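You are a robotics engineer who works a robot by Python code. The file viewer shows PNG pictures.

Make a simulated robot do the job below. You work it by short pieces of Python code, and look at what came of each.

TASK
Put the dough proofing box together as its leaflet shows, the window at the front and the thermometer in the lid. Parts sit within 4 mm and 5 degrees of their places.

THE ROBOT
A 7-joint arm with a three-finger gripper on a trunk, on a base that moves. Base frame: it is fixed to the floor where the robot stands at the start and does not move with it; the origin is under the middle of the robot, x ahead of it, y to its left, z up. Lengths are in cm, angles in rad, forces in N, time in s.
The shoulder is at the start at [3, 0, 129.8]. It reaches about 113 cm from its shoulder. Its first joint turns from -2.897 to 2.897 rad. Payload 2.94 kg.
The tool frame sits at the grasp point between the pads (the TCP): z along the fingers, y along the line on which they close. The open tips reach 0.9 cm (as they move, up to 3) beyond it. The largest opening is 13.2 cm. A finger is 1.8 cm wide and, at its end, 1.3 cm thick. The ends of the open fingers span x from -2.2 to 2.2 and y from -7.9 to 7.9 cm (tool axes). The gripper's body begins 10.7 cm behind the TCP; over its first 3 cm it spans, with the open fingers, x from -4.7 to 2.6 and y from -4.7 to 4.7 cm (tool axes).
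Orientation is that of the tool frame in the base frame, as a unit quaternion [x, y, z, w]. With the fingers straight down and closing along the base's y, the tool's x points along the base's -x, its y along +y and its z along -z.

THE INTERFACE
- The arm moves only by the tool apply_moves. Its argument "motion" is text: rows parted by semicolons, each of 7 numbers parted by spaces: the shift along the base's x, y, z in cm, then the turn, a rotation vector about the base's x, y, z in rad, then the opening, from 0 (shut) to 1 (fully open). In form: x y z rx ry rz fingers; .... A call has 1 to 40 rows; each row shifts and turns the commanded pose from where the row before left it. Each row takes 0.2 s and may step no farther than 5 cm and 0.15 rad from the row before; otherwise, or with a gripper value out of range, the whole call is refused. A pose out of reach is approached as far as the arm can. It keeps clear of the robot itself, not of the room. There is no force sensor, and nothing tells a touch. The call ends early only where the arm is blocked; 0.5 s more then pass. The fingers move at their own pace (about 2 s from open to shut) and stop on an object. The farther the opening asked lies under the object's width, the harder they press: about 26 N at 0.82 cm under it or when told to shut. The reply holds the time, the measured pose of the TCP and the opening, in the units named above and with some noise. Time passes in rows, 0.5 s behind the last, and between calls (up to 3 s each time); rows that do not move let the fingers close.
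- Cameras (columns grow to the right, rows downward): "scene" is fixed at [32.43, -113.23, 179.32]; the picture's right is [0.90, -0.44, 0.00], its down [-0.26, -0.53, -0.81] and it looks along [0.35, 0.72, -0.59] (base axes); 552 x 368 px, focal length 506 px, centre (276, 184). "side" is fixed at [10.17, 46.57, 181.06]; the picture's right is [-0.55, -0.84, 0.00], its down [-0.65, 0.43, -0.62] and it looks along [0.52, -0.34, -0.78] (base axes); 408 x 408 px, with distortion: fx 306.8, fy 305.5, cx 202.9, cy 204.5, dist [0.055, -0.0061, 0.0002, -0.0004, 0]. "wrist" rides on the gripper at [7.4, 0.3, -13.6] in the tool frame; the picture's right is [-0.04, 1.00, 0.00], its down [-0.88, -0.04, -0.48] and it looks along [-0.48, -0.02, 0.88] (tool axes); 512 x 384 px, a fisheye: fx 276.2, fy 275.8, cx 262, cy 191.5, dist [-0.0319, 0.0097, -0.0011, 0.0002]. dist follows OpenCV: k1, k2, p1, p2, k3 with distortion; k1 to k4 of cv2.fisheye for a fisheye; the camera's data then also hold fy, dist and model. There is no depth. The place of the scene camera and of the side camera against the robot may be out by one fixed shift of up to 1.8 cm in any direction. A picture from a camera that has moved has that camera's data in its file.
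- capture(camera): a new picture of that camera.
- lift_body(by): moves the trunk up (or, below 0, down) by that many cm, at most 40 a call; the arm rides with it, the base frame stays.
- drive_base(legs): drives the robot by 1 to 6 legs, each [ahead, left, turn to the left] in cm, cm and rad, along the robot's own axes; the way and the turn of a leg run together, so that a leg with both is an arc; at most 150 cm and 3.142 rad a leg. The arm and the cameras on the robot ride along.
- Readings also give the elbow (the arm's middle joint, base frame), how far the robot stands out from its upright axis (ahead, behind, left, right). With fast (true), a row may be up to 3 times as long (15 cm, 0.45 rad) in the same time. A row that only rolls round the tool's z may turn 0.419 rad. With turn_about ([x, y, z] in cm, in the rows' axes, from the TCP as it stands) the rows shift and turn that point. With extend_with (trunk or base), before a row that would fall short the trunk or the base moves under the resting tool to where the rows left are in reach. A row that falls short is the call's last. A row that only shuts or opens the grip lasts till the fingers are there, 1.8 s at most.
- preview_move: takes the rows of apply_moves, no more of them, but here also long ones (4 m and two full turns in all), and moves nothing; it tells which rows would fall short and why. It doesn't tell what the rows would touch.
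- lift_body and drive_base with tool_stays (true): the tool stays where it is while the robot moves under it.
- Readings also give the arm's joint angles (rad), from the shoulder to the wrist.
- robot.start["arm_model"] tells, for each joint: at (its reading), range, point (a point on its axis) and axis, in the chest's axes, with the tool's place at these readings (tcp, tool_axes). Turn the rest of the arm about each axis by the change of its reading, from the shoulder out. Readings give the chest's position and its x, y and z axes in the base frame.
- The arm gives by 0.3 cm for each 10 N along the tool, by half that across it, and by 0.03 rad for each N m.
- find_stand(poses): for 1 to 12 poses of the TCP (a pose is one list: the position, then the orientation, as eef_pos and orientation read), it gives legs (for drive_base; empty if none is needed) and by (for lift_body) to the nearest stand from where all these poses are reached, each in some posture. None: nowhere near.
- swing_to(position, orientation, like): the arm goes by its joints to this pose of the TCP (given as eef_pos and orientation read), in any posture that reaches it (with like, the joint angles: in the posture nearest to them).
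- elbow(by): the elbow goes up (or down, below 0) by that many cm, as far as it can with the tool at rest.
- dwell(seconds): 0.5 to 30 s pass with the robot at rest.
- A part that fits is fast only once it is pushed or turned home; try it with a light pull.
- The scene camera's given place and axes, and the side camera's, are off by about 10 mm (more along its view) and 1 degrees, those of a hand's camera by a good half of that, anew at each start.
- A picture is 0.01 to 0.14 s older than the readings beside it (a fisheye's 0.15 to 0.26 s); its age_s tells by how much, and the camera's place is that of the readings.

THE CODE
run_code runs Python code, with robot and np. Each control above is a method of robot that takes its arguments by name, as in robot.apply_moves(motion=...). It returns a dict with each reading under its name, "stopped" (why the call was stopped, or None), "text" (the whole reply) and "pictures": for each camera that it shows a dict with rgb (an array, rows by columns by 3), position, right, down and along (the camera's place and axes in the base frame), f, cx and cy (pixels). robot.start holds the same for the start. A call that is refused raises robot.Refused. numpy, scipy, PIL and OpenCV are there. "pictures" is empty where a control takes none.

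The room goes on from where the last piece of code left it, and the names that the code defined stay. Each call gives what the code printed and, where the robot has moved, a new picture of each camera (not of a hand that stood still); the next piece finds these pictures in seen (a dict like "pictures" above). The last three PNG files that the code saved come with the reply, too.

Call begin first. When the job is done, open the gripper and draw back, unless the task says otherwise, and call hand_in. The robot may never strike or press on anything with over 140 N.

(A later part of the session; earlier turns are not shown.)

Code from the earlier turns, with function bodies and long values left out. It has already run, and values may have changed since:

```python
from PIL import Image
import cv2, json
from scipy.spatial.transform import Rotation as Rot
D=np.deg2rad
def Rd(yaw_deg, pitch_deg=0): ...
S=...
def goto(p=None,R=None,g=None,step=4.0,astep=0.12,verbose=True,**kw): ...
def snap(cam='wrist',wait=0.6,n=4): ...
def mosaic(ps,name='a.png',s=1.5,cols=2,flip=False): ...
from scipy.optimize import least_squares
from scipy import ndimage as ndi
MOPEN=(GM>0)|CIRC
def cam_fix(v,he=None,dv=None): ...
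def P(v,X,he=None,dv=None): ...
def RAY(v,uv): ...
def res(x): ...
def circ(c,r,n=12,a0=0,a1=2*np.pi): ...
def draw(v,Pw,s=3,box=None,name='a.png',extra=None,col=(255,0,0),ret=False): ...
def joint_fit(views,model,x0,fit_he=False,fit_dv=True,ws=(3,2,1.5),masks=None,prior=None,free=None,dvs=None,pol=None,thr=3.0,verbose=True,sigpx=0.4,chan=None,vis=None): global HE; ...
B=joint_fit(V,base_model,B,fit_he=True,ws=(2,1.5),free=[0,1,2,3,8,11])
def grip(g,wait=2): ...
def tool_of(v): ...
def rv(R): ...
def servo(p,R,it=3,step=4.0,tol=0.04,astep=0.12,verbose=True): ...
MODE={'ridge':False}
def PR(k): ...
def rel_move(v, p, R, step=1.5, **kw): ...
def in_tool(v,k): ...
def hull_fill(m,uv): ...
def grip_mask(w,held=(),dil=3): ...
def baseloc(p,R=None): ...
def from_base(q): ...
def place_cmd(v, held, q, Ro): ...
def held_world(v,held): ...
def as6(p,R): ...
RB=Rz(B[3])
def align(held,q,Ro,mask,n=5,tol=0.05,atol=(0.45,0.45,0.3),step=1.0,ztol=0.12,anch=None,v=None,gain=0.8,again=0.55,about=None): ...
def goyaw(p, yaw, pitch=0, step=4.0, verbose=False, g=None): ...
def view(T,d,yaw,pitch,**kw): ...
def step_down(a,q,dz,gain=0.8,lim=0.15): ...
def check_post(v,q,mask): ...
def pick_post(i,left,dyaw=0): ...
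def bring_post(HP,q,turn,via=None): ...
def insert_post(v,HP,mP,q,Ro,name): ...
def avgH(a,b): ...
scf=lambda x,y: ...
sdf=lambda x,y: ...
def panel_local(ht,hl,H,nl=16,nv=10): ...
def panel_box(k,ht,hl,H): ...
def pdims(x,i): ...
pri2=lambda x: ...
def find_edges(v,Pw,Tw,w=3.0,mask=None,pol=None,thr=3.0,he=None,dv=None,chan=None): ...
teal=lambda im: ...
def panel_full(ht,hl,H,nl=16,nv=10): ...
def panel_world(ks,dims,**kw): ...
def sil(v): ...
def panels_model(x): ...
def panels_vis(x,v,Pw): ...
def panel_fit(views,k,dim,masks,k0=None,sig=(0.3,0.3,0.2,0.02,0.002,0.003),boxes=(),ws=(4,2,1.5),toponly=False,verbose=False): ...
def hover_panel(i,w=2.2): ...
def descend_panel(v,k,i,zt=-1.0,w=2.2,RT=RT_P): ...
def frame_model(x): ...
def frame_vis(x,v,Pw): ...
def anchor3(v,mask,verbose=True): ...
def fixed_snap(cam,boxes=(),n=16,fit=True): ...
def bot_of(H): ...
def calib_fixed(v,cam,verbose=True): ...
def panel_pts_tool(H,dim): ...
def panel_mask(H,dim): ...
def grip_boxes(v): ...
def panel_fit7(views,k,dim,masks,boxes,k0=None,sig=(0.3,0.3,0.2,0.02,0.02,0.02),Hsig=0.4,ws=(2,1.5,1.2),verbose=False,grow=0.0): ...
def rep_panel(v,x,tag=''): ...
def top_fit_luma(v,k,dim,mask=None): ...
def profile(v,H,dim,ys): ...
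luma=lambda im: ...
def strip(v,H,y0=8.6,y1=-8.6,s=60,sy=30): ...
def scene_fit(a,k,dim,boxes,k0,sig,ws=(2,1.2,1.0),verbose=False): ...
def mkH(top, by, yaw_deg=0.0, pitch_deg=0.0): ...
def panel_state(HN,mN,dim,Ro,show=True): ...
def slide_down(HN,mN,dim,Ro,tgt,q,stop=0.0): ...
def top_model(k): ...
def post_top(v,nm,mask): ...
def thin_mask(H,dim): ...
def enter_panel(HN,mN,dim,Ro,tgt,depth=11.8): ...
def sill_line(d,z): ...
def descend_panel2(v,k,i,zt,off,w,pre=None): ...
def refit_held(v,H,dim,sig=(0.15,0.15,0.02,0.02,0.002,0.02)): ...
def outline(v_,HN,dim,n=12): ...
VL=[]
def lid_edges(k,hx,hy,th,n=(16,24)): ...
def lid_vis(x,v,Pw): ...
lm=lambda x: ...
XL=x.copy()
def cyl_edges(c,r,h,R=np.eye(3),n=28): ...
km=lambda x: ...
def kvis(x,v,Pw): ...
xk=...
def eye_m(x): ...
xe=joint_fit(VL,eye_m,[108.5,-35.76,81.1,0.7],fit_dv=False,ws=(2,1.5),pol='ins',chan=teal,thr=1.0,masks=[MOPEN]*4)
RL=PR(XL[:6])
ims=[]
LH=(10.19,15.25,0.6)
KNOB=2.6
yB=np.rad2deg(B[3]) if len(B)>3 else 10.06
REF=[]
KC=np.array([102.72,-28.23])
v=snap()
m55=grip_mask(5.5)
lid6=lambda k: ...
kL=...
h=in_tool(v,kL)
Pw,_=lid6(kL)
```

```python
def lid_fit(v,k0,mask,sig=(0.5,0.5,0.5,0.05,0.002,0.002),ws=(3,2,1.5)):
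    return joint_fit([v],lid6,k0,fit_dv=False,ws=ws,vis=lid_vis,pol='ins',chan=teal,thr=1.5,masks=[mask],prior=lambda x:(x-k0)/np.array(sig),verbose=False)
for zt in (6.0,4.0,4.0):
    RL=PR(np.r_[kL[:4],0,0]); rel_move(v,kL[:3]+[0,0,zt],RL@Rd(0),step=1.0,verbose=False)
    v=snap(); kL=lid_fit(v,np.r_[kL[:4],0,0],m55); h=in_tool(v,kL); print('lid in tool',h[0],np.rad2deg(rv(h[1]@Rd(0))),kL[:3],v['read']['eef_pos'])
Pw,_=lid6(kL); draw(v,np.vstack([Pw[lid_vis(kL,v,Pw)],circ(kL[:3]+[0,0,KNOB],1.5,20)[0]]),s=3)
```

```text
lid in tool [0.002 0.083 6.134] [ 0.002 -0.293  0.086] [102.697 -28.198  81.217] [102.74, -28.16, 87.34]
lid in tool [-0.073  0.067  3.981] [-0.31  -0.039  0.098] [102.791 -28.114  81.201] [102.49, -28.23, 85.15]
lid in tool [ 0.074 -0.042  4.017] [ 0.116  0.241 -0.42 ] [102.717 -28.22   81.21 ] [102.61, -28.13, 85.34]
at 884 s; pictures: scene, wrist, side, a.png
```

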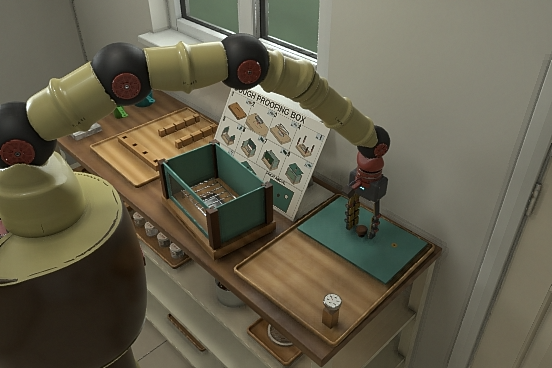

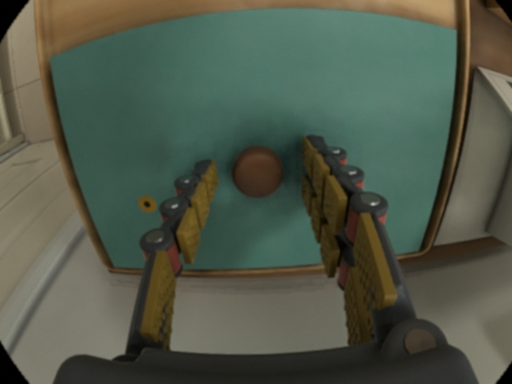

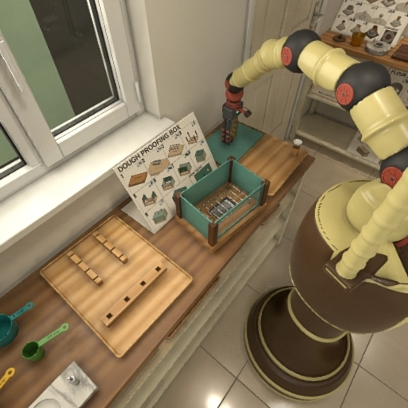

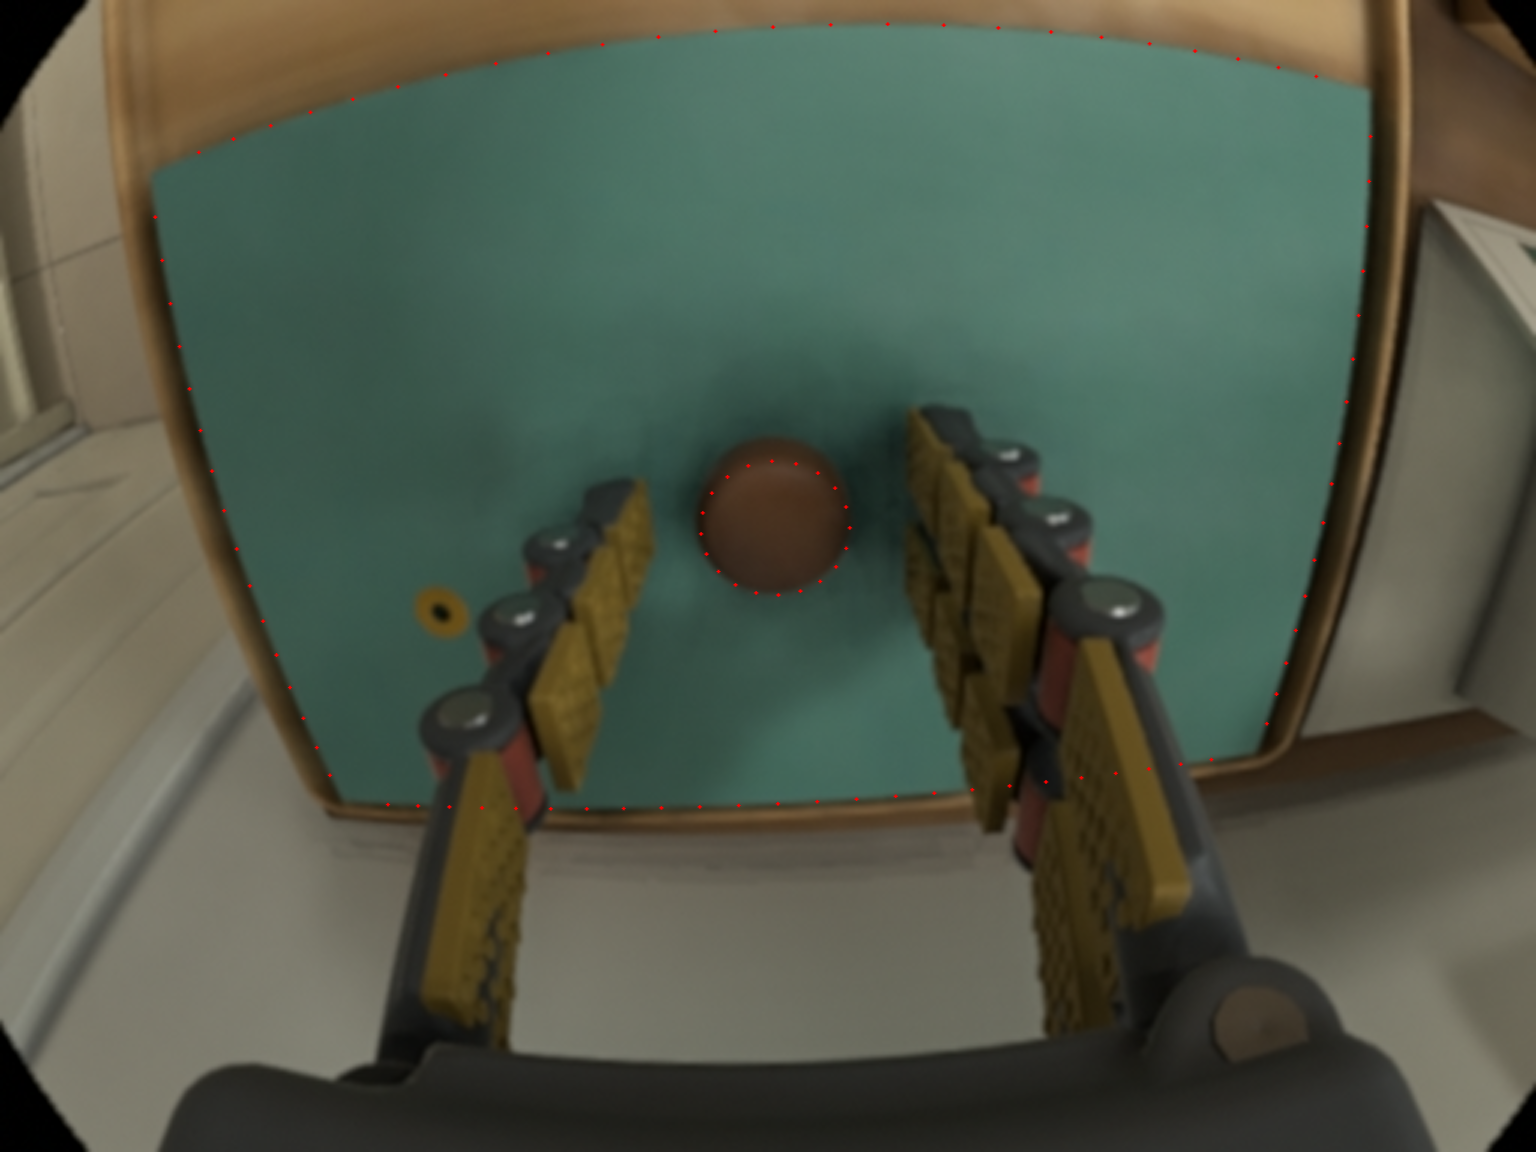

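```python
r=grip(3.4/13.2,1); r=grip(0,2); print(r['opening'])
m30=grip_mask(3.0)
v=snap(); kL=lid_fit(v,np.r_[kL[:4],0,0],m30,sig=(0.5,0.5,0.5,0.05,0.02,0.02)); h=in_tool(v,kL); print('lid in tool',h[0],np.rad2deg(rv(h[1]@Rd(0))),kL[:3],np.rad2deg(kL[3:]))
goto(S['p']+[0,0,2.0],step=0.5)
v=snap(); k0=as6(*held_world(v,h)); kL=lid_fit(v,k0,m30,sig=(0.5,0.5,0.5,0.05,0.05,0.05),ws=(5,3,2,1.5)); h=in_tool(v,kL); print('lid in tool',h[0],np.rad2deg(rv(h[1]@Rd(0))),kL[:3],np.rad2deg(kL[3:]),v['read']['opening'])
Pw,_=lid6(kL); draw(v,np.vstack([Pw[lid_vis(kL,v,Pw)],circ(kL[:3]+[0,0,KNOB],1.5,20)[0]]),s=3)
```

```text
3.15
lid in tool [0.1   0.046 4.017] [ 0.222  0.144 -0.488] [102.651 -28.028  81.156] [19.16   0.069  0.136]
t 888.2 pos [102.55 -27.99  87.19] err [-0.416  0.112  0.297] rot err deg [-0.2   0.09 -0.26] open 3.15 q [0.12, 1.107, 0.281, 0.937, 0.005, 0.81, -0.445]
lid in tool [0.113 0.112 4.105] [ 0.35   0.004 -0.503] [102.431 -27.975  83.154] [19.274 -0.105 -0.265] 3.15
at 889 s; pictures: scene, wrist, side, a.png
```

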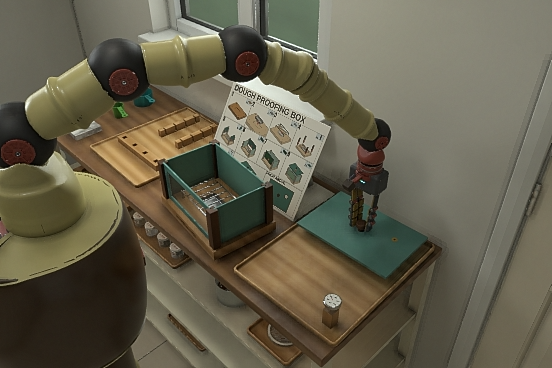

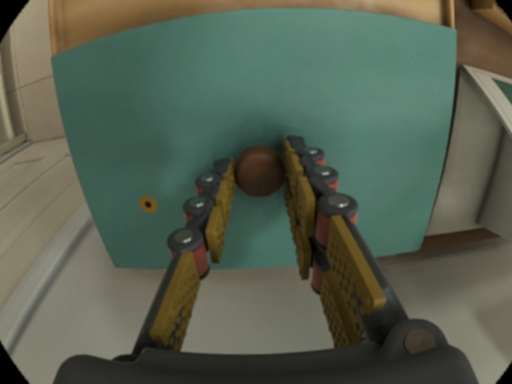

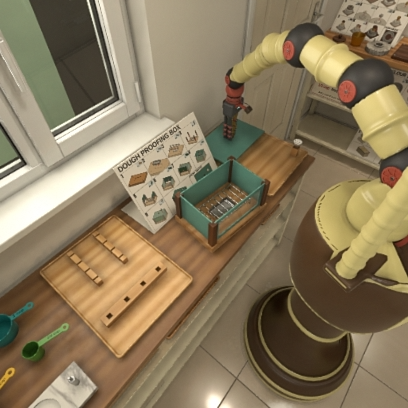

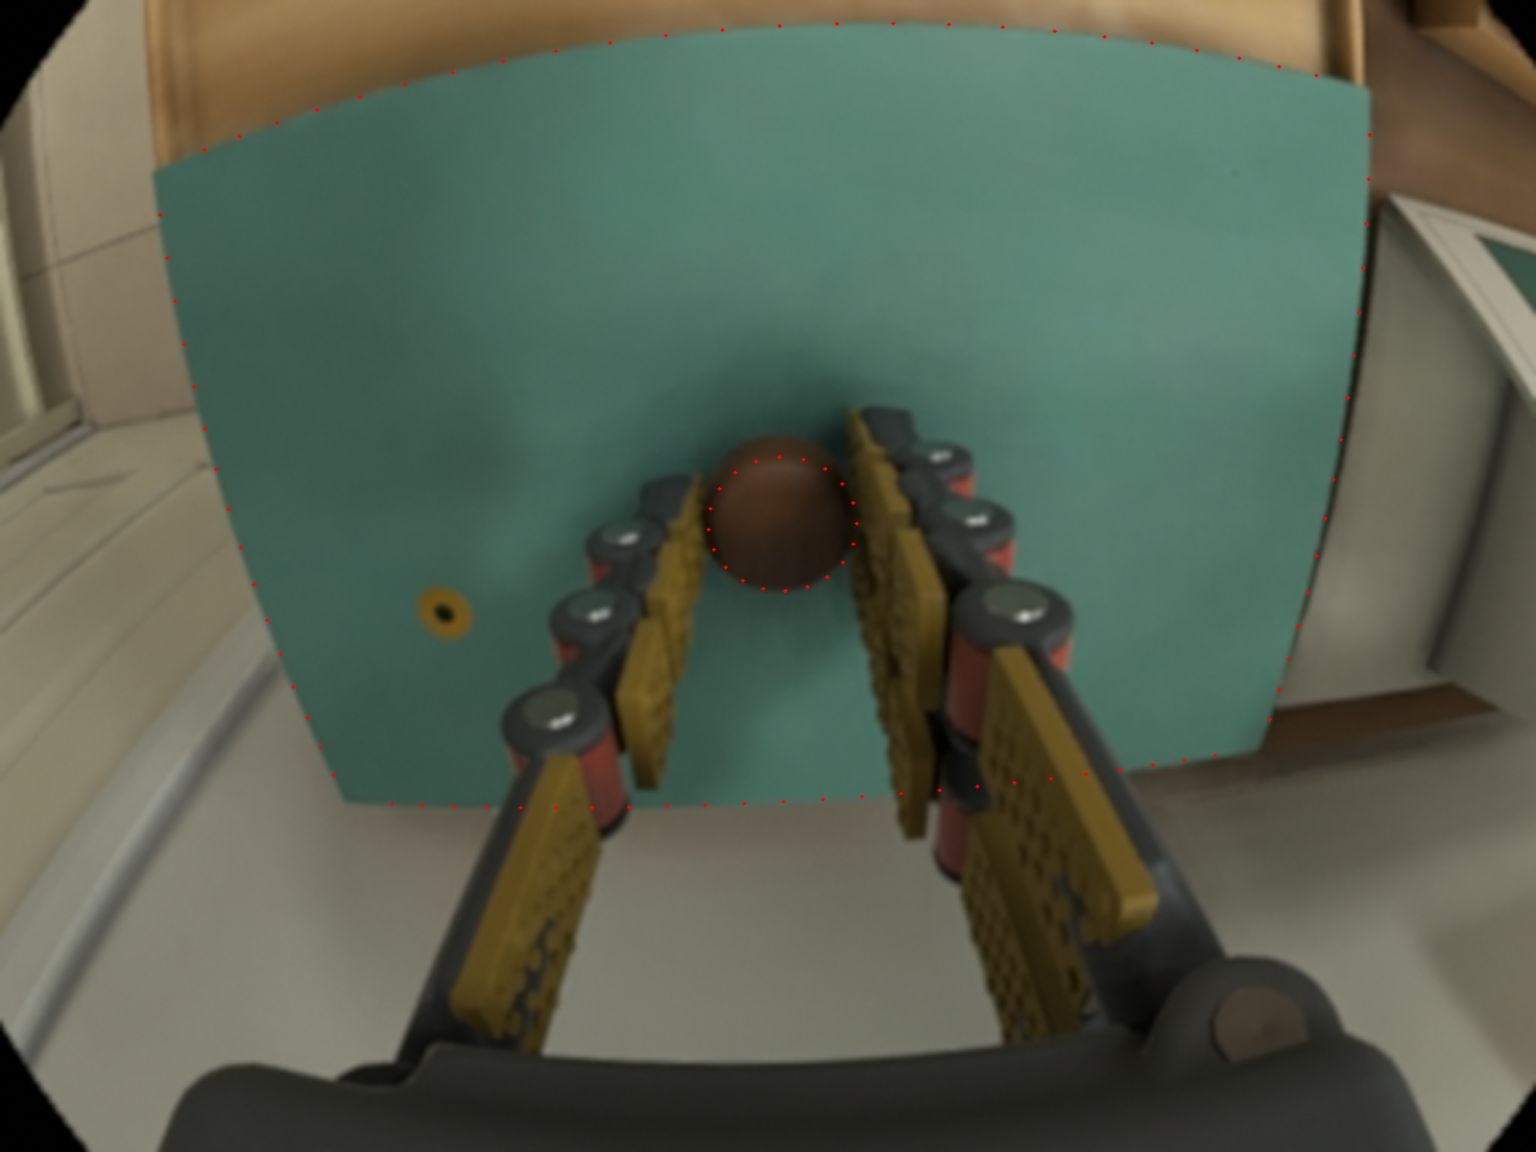

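```python
HL=h
def lid_state(HL,show=True,anch=None):
    v=snap(); 
    if anch: anch(v)
    k0=as6(*held_world(v,HL)); k=lid_fit(v,k0,m30,sig=(0.5,0.5,0.5,0.05,0.05,0.05),ws=(4,2,1.5)); h=in_tool(v,k)
    q=baseloc(k[:3]); ang=np.rad2deg(RB.T@rv(PR(k)@RB.T))
    if show: print(' lid top',q.round(2),ang.round(2),'| in tool',h[0].round(2),np.rad2deg(rv(h[1]@Rd(0))).round(2),'cmd z',round(S['p'][2],2),'eef',v['read']['eef_pos'],'dv',v.get('dv',np.zeros(3))[:3].round(2))
    return v,q,ang,h,k
goto(S['p']+[0,0,2.5],step=1); goto([96,-34,94],step=1.5); goto([84,-34,105],step=2); goto([76,-28,105.5],Rd(14),step=2)
v,q,ang,HL,k=lid_state(HL)
p,R=place_cmd(None,HL,[0,0,13.6+4.5],RB); print(p)
goto([p[0],p[1],105.5],R,step=2); servo(p,R,it=1,step=1)
v,q,ang,HL,k=lid_state(HL)
```

```text
t 890.0 pos [102.6  -27.96  89.73] err [-0.366  0.142  0.337] rot err deg [-0.2   0.09 -0.26] open 3.15 q [0.119, 1.061, 0.281, 0.963, 0.005, 0.829, -0.443]
t 892.0 pos [ 95.84 -33.91  94.18] err [-0.16  0.09  0.18] rot err deg [-0.18 -0.02 -0.14] open 3.15 q [0.213, 0.829, 0.37, 1.197, 0.005, 0.738, -0.539]
t 894.2 pos [ 83.56 -33.93 105.38] err [-0.44  0.07  0.38] rot err deg [-0.2   0.09 -0.26] open 3.15 q [0.258, 0.412, 0.454, 1.583, 0.007, 0.688, -0.585]
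t 895.9 pos [ 75.58 -27.8  105.83] err [-0.42  0.2   0.33] rot err deg [0.09 0.24 0.14] open 3.15 q [0.176, 0.229, 0.525, 1.808, 0.003, 0.581, -0.419]
 lid top [  0.53 -28.33  19.23] [-0.66 -0.1   4.51] | in tool [0.1  0.05 4.08] [ 0.54  0.02 -0.53] cmd z 105.5 eef [75.75, -27.89, 105.77] dv [0. 0. 0.]
[ 70.259  -0.066 104.672]
t 900.2 pos [ 69.93   0.14 105.87] err [-0.329  0.206  0.37 ] rot err deg [-0.09  0.08 -0.13] open 3.15 q [-0.412, 0.183, 0.553, 1.862, 0.017, 0.539, 0.239]
servo at [ 70.298  -0.068 104.547] err [ 0.039 -0.002 -0.126] [-0.17  0.2  -0.08] eef [70.29, -0.02, 104.63] q [-0.407, 0.204, 0.564, 1.852, 0.017, 0.518, 0.234]
 lid top [ 0.01 -0.08 18.  ] [-0.34  0.25  0.1 ] | in tool [ 0.1  -0.    4.06] [ 0.75  0.06 -0.71] cmd z 104.4 eef [70.29, -0.02, 104.63] dv [0. 0. 0.]
at 903 s; pictures: scene, wrist, side
```

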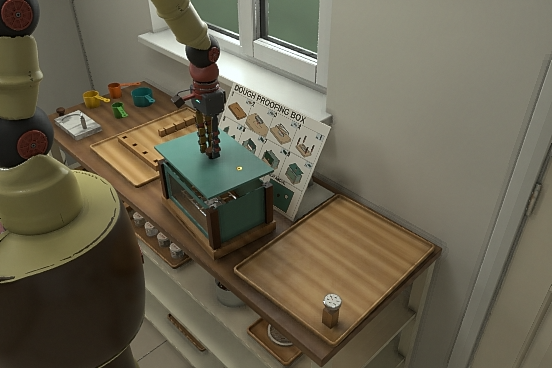

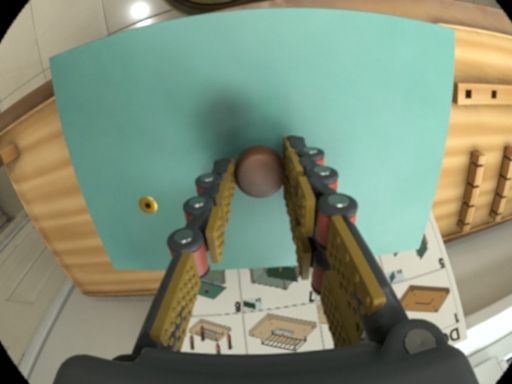

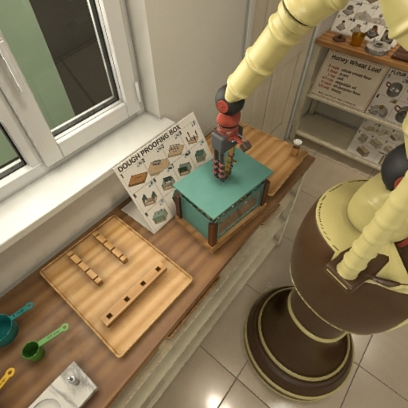

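```python
HL=(np.array([0.1,0.05,4.05]),Rot.from_rotvec(D(np.array([0.3,0.05,-0.5]))).as_matrix()@Rd(0).T)
LP0=np.array([82.25,7,79.3]); _a=np.array([12.5,-40,0.]); _b=np.array([13.45,4.85,26.7]); LN=np.cross(_a,_b); LN/=np.linalg.norm(LN)
def lidmask(v,HL,dil=9):
    p,R=held_world(v,HL); Pw,_=lid_edges(as6(p,R),*LH); m=np.zeros((384,512),np.uint8)
    c=np.array([[sx*LH[0],sy*LH[1],0] for sx in(-1,1) for sy in(-1,1)])@R.T+p
    hull_fill(m,P(v,np.vstack([Pw,c]))); return cv2.dilate(m,np.ones((2*dil+1,2*dil+1),np.uint8))>0
def ref_anchor(v,ref=None,verbose=False):
    v['dv']=np.zeros(6)
    ref=ref or min(REF,key=lambda r:abs(r['position'][2]-v['position'][2]))
    bad=lidmask(v,HL)|grip_mask(3.15,dil=9)|cv2.dilate(MOPEN.astype(np.uint8),np.ones((15,15),np.uint8)).astype(bool)
    g1=luma(v['img']); 
    pts=cv2.goodFeaturesToTrack(g1.astype(np.float32),150,0.01,7,mask=(~bad).astype(np.uint8)*255,blockSize=7)[:,0]
    o,d=RAY(v,pts); tl=((LP0-o)@LN)/(d@LN); Xl=o+d*tl[:,None]; tc=(80.3-o[2])/d[:,2]; Xc=o+d*tc[:,None]
    onl=(tl>0)&(Xl[:,2]>79.3)&(Xl[:,2]<106)&(np.abs((Xl-LP0)@_a/np.linalg.norm(_a))<21)
    nn=np.array([np.cos(D(16.5)),np.sin(D(16.5)),0]); onc=(~onl)&(tc>0)&(Xc@nn>50)&(Xc@nn<101)&(Xc[:,1]>-55)
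    keep=onl|onc; X=np.where(onl[:,None],Xl,Xc)[keep]; pts=pts[keep]; onl=onl[keep]
    g0=luma(ref['img']); out=[]; 
    gy,gx=np.mgrid[-6:7,-6:7]; 
    for i,(u,Xi) in enumerate(zip(pts,X)):
        uu=u+np.c_[gx.ravel(),gy.ravel()]; o,d=RAY(v,uu)
        t=((LP0-o)@LN)/(d@LN) if onl[i] else (80.3-o[2])/d[:,2]
        ur=P(ref,o+d*t[:,None]).astype(np.float32)
        a=cv2.remap(g1.astype(np.float32),uu[:,:1].astype(np.float32),uu[:,1:].astype(np.float32),cv2.INTER_LINEAR).ravel(); a=(a-a.mean())/a.std()
        def f(s):
            b=ndi.map_coordinates(g0,[ur[:,1]+s[1],ur[:,0]+s[0]],order=1,mode='nearest'); return (b-b.mean())/(b.std()+1e-6)-a
        s=least_squares(f,[0.01,0.01],diff_step=None,max_nfev=20)
        if np.sqrt(np.mean(s.fun**2))<0.25 and np.abs(s.x).max()<3:
            ur0=P(ref,Xi[None])[0]+s.x; o,d=RAY(ref,ur0[None]); t=((LP0-o)@LN)/(d@LN) if onl[i] else (80.3-o[2])/d[:,2]
            out.append(np.r_[u,(o+d*t[:,None])[0]])
    out=np.array(out)
    res=lambda z:np.r_[((P(v,out[:,2:],None,z)-out[:,:2])/0.2).ravel(),z/np.array([.3,.3,.3,.001,.001,.001])]
    s=least_squares(res,np.zeros(6),loss='soft_l1',x_scale='jac'); v['dv']=s.x; v['feat']=out
    if verbose: print('ref anchor',len(out),s.x[:3].round(2),np.rad2deg(s.x[3:]).round(2),'mad px',round(float(np.median(np.abs(s.fun[:-6]))*0.2*1.48),2))
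    return v
from scipy import ndimage as ndi
v=snap()
for ref in REF:
    ref_anchor(v,ref,True); p,R=held_world(v,HL); print(baseloc(p).round(2),np.rad2deg(RB.T@rv(R@RB.T)).round(2))
draw(v,v['feat'][:,2:],s=2.5)
sc=fixed_snap('scene'); sd=fixed_snap('side')
k=as6(p,R); Pw,_=lid6(k)
Image.fromarray(np.hstack([draw(sc,Pw[lid_vis(k,sc,Pw)],s=7,box=(145,115,285,265),ret=True),draw(sd,Pw[lid_vis(k,sd,Pw)],s=7,box=(160,125,290,275),ret=True)])).save('b.png')
```

```text
ref anchor 27 [-0.02  0.03  0.07] [-0.1  -0.24 -0.02] mad px 0.17
[ 0.06 -0.04 18.11] [-0.03  0.02 -0.14]
ref anchor 36 [0.07 0.03 0.09] [-0.02 -0.01 -0.1 ] mad px 0.15
[ 0.09 -0.03 18.1 ] [ 0.09  0.24 -0.22]
ref anchor 29 [ 0.19 -0.    0.12] [ 0.05  0.18 -0.07] mad px 0.23
[ 0.15 -0.05 18.11] [ 0.2   0.41 -0.19]
at 903 s; pictures: scene, wrist, side, a.png, b.png
```

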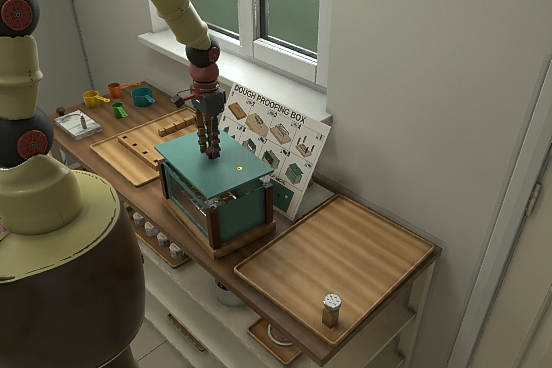

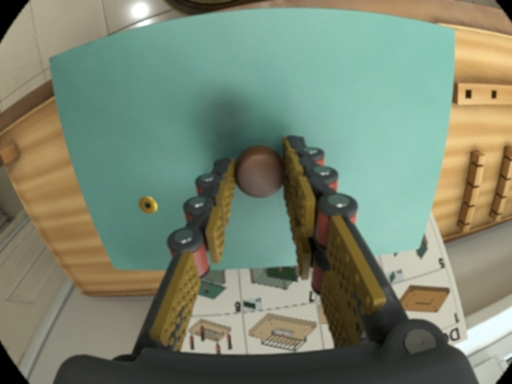

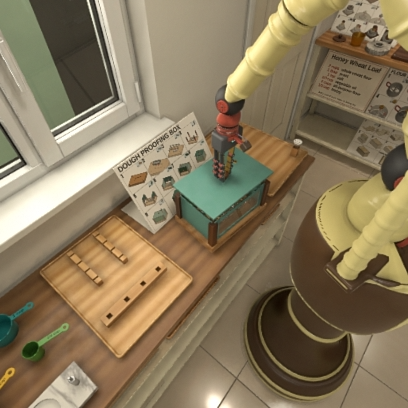

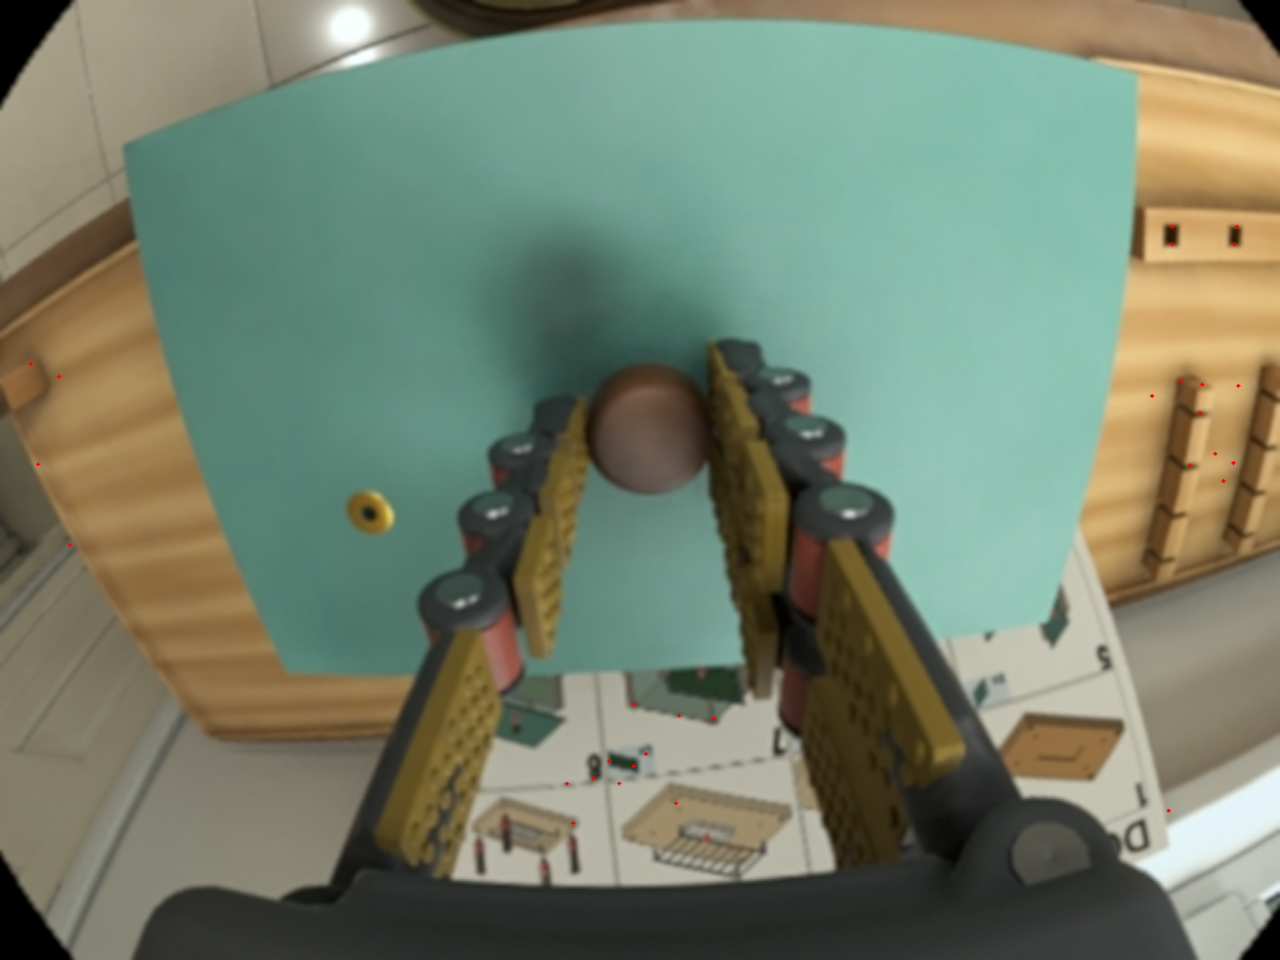

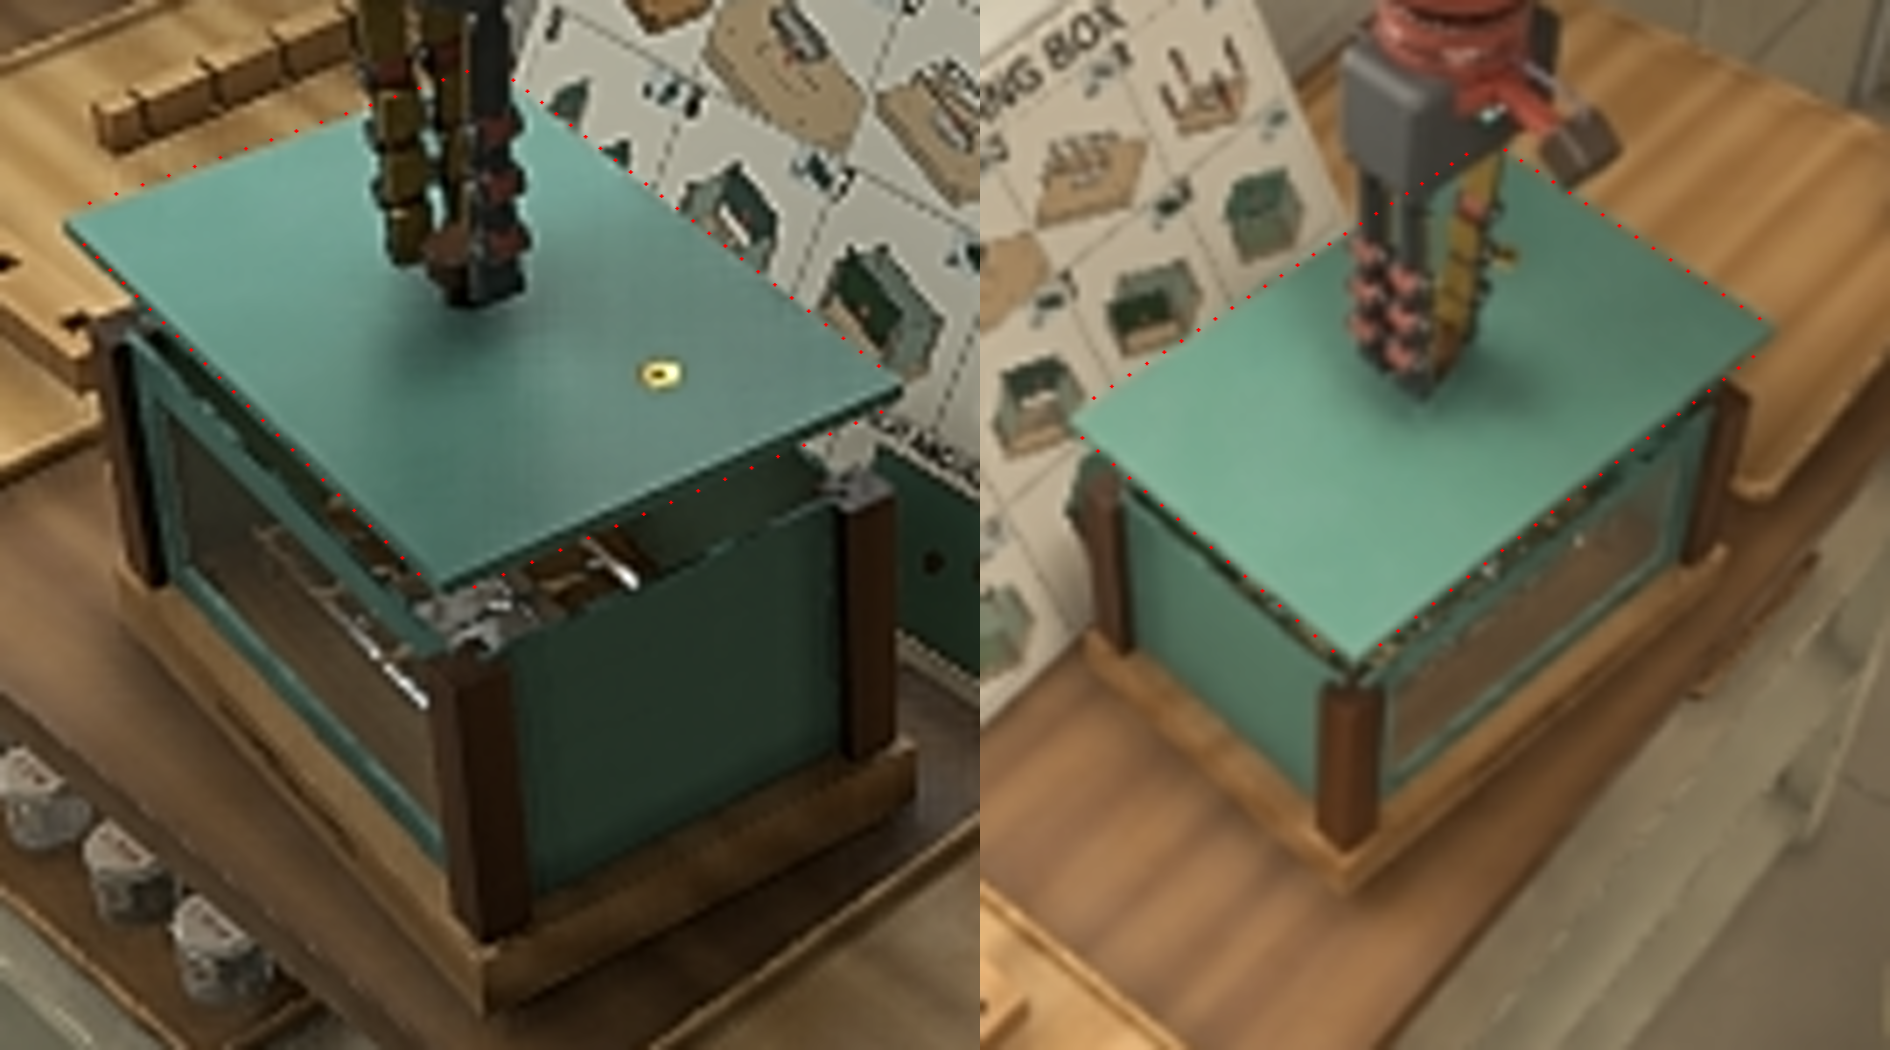

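```python
ra=lambda v,mask=None,verbose=False: ref_anchor(v)
v=align(HL,[0,0,15.1],RB,None,n=5,tol=0.05,atol=(0.35,0.35,0.2),anch=ra,again=0.5,step=0.6)
def lid_pose(v):
    p,R=held_world(v,HL); return baseloc(p),np.rad2deg(RB.T@rv(R@RB.T))
q,ang=lid_pose(v); off0=S['p'][2]-q[2]
for it in range(12):
    e=np.clip(-q[:2]*0.6,-.08,.08)
    goto(S['p']+RB@[e[0],e[1],-0.25],step=0.15,verbose=False)
    v,q2,ang2,h,k=lid_state(HL,show=False,anch=ref_anchor); q,ang=lid_pose(v); lag=off0-(S['p'][2]-q[2])
    print(q.round(2),ang.round(2),'fit',q2.round(2),ang2.round(2),'in tool',h[0].round(2),'eef z',v['read']['eef_pos'][2],'cmd',round(S['p'][2],2),'lag',round(lag,2))
    if lag>0.4 or h[0][2]<3.75: break
sc=fixed_snap('scene'); sd=fixed_snap('side')
k=as6(from_base([0,0,13.6]),RB); Pw,_=lid6(k)
Image.fromarray(np.hstack([draw(sc,Pw[lid_vis(k,sc,Pw)],s=7,box=(145,115,285,265),ret=True),draw(sd,Pw[lid_vis(k,sd,Pw)],s=7,box=(160,125,290,275),ret=True)])).save('b.png')
```

```text
align 0 err [ 0.09  -0.028  3.003] [ 0.09  0.24 -0.21] dv [0.08 0.03 0.09]
 align 1 err [ 0.083 -0.168  0.005] [ 0.13  0.11 -0.2 ] dv [ 0.02 -0.05 -0.05]
 align 2 err [-0.089 -0.042 -0.088] [ 0.45 -0.18  0.32] dv [ 0.01 -0.01  0.06]
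 align 3 err [-0.028  0.077  0.102] [ 0.07 -0.05 -0.07] dv [ 0.06 -0.03  0.07]
 align 4 err [-0.042  0.025  0.033] [ 0.08 -0.08 -0.06] dv [0.02 0.06 0.03]
[-0.03 -0.03 14.84] [ 0.07 -0.03 -0.03] fit [-0.03 -0.09 14.84] [-0.58 -0.06  0.21] in tool [ 0.1  -0.01  4.05] eef z 101.33 cmd 101.13 lag -0.04
[-0.03  0.08 14.57] [ 0.07  0.   -0.01] fit [-0.03  0.03 14.57] [-0.64 -0.    0.24] in tool [0.1  0.   4.05] eef z 101.09 cmd 100.88 lag -0.06
[ 0.   -0.08 14.38] [ 0.06 -0.05 -0.02] fit [ 0.   -0.13 14.38] [-0.68  0.    0.22] in tool [0.1  0.   4.05] eef z 100.95 cmd 100.63 lag -0.0
[ 0.04 -0.03 14.15] [ 0.08 -0.07 -0.01] fit [ 0.04 -0.07 14.16] [-0.69 -0.02  0.24] in tool [0.1  0.01 4.05] eef z 100.66 cmd 100.38 lag 0.02
[ 0.01  0.07 13.91] [ 0.27 -0.06 -0.04] fit [ 0.01  0.02 13.92] [-0.42 -0.07  0.2 ] in tool [ 0.1  -0.    4.04] eef z 100.46 cmd 100.13 lag 0.03
[ 0.02 -0.06 13.74] [-0.08 -0.09  0.04] fit [ 0.02 -0.09 13.77] [ 0.17 -0.12  0.14] in tool [0.09 0.02 4.01] eef z 100.21 cmd 99.88 lag 0.11
[ 0.02 -0.02 13.73] [-0.27 -0.14  0.07] fit [ 0.03 -0.04 13.77] [ 0.19 -0.09  0.17] in tool [0.09 0.02 4.01] eef z 100.25 cmd 99.63 lag 0.35
[ 0.05  0.03 13.74] [-0.47 -0.02  0.  ] fit [ 0.06  0.02 13.8 ] [ 0.13 -0.02  0.14] in tool [0.09 0.04 3.99] eef z 100.14 cmd 99.38 lag 0.61
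at 920 s; pictures: scene, wrist, side, b.png
```

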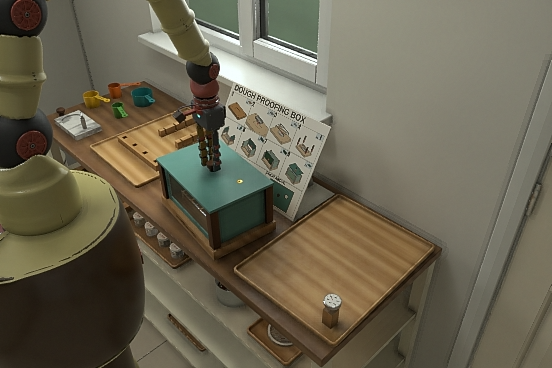

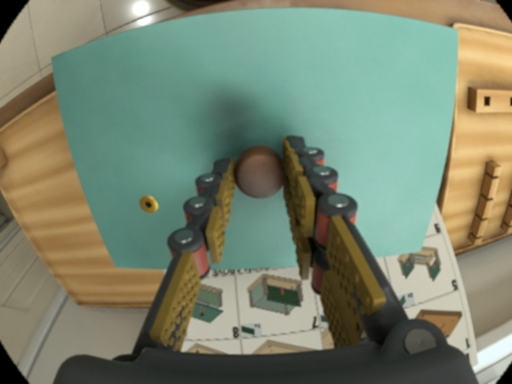

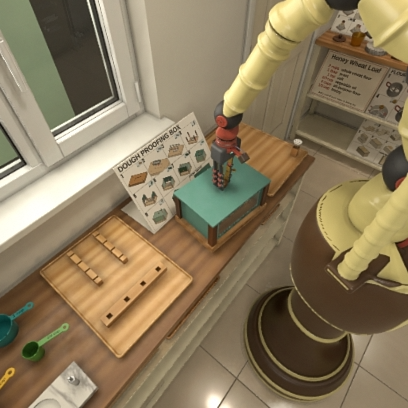

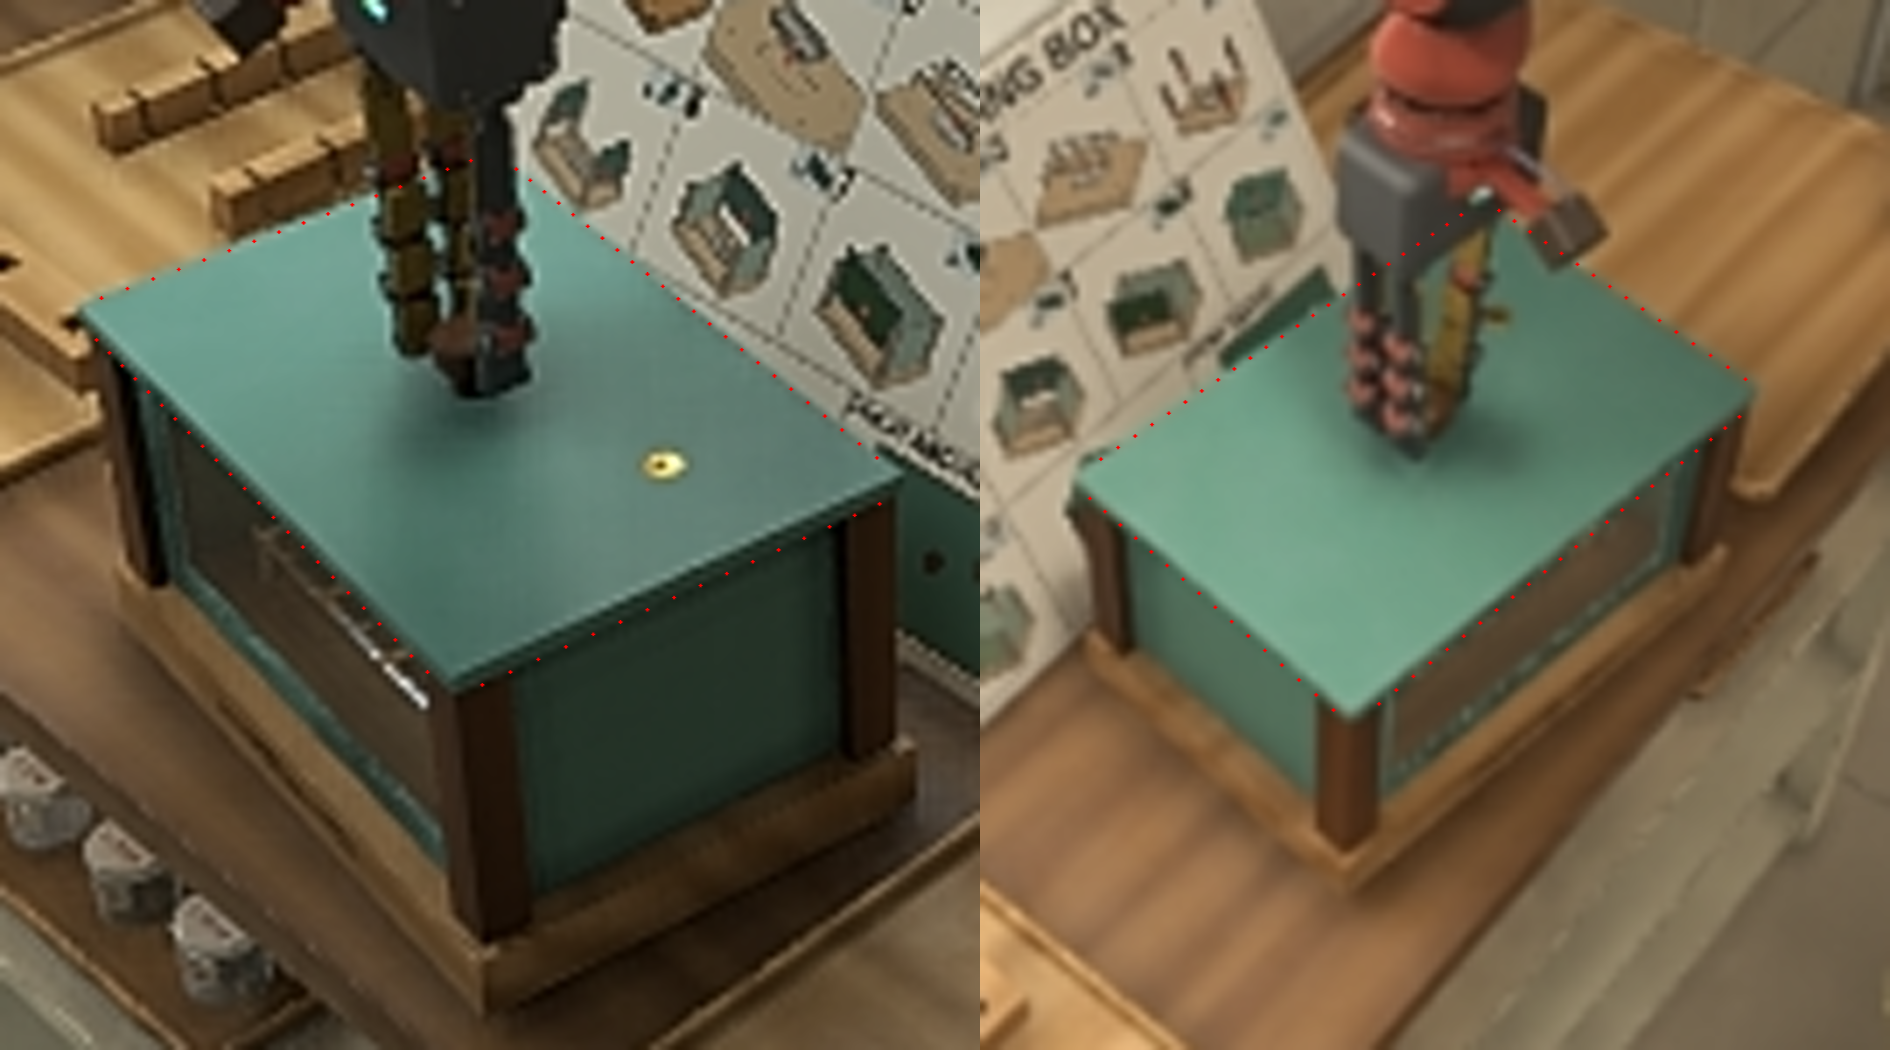

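```python
goto(S['p']+[0,0,0.55],step=0.3); grip(5.5/13.2,2); goto(S['p']+[0,0,7],step=2); grip(1.0,1)
VB=[]
goyaw([72,-22,112],45,0); 
VB.append(view(from_base([0,-3,11]),24,75,15))
VB.append(view(from_base([0,-8,9]),22,85,38))
mosaic(VB,s=1.9)
print([v['read']['eef_pos'] for v in VB])
```

```text
t 921.0 pos [ 70.14   0.13 100.13] err [-0.19   0.145  0.199] rot err deg [-0.53 -0.02 -0.06] open 3.13 q [-0.415, 0.274, 0.606, 1.822, -0.005, 0.435, 0.258]
t 923.7 pos [ 70.11   0.17 107.16] err [-0.22   0.185  0.229] rot err deg [-0.16 -0.33 -0.06] open 5.54 q [-0.414, 0.161, 0.545, 1.864, 0.005, 0.56, 0.248]
[[65.73, -18.65, 111.34], [69.29, -28.08, 100.69]]
at 932 s; pictures: scene, wrist, side, a.png
```

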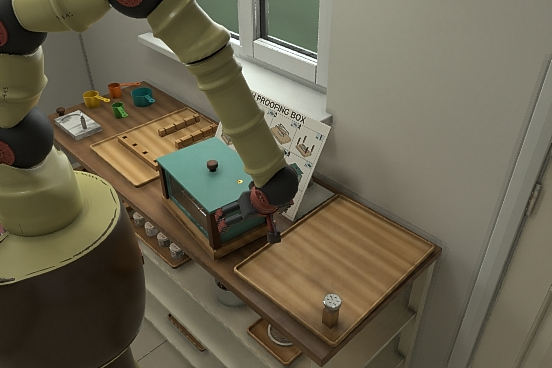

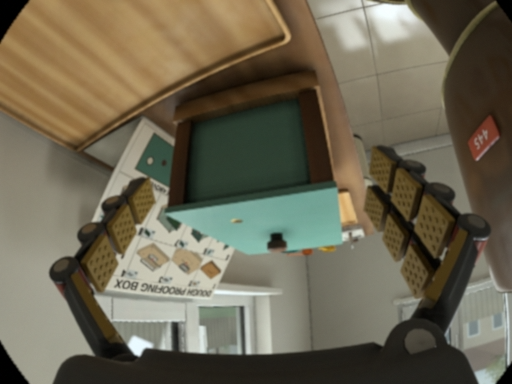

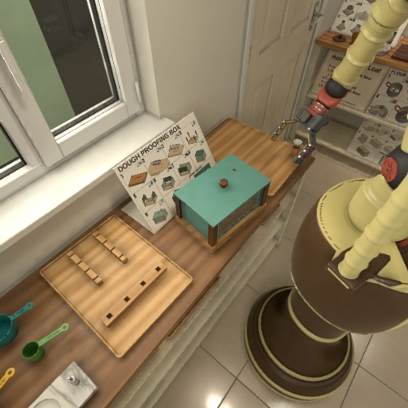

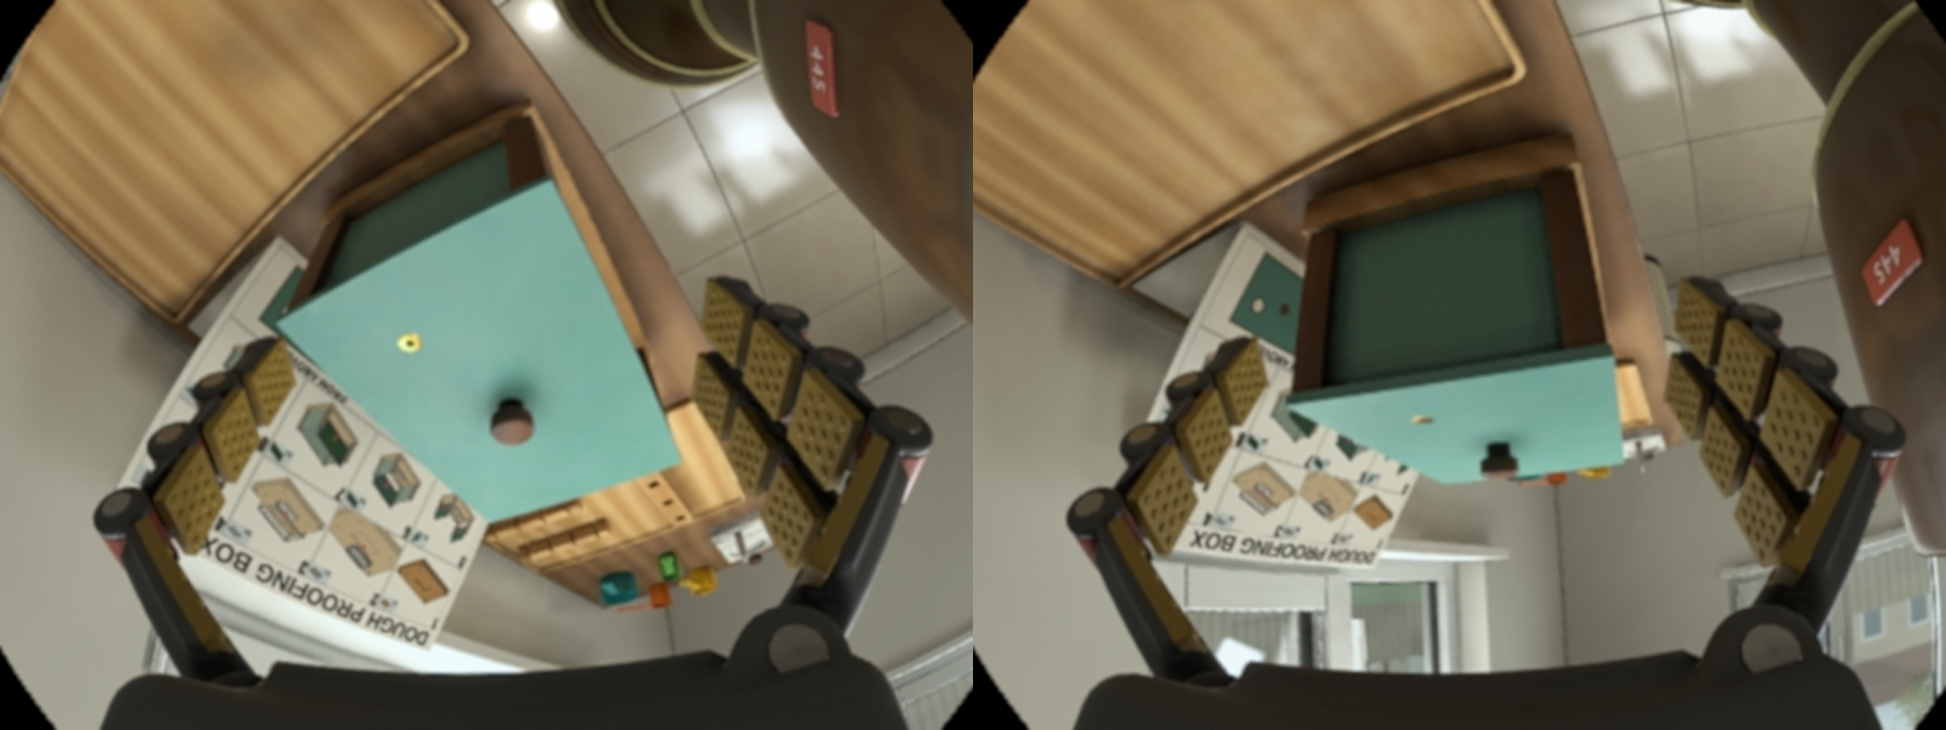

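```python
LIDBOX=(from_base([0,0,13.3]),RB,(10.2,15.25,0.3))
for v in VB:
    v['extra_boxes']=[LIDBOX]; anchor3(v,MOPEN)
k0=as6(from_base([0,0,13.6]),RB)
kk=joint_fit(VB,lid6,k0,fit_dv=False,ws=(3,2,1.5),vis=lid_vis,pol='ins',chan=teal,thr=1.5,masks=[MOPEN]*2)
print('lid',baseloc(kk[:3]),np.rad2deg(RB.T@rv(PR(kk)@RB.T)))
Pw,_=lid6(kk); Image.fromarray(np.hstack([draw(v,Pw[lid_vis(kk,v,Pw)],s=4,box=(130,40,370,290),ret=True) for v in VB])).save('b.png')
TT=np.array([79.8,-48.9,86.0])
goyaw([72,-34,106],40,0)
VT=[]
VT.append(view(TT,12,10,0))
VT.append(view(TT,9,-40,10))
VT.append(view(TT,9,-85,12))
VT.append(view(TT+[0,0,-1],9,-75,45))
mosaic(VT,s=1.8); print([v['read']['eef_pos'] for v in VT])
```

```text
anchor dv [ 0.01  0.09 -0.17] [-0.01 -0.03 -0.05] n 219 mad 0.44
anchor dv [-0.    0.   -0.08] [-0.   -0.03 -0.04] n 201 mad 0.41
fit [70.149  0.272 96.102  0.176 -0.006  0.006] 
 sd [0.01  0.018 0.015 0.001 0.002 0.001] 
 n,rms [(80, 0.57), (78, 0.46)]
lid [ 0.044  0.263 13.61 ] [ 0.324 -0.334  0.018]
[[74.08, -50.09, 96.7], [75.44, -45.15, 93.27], [79.2, -43.03, 92.98], [77.41, -40.23, 87.86]]
at 946 s; pictures: scene, wrist, side, b.png, a.png
```

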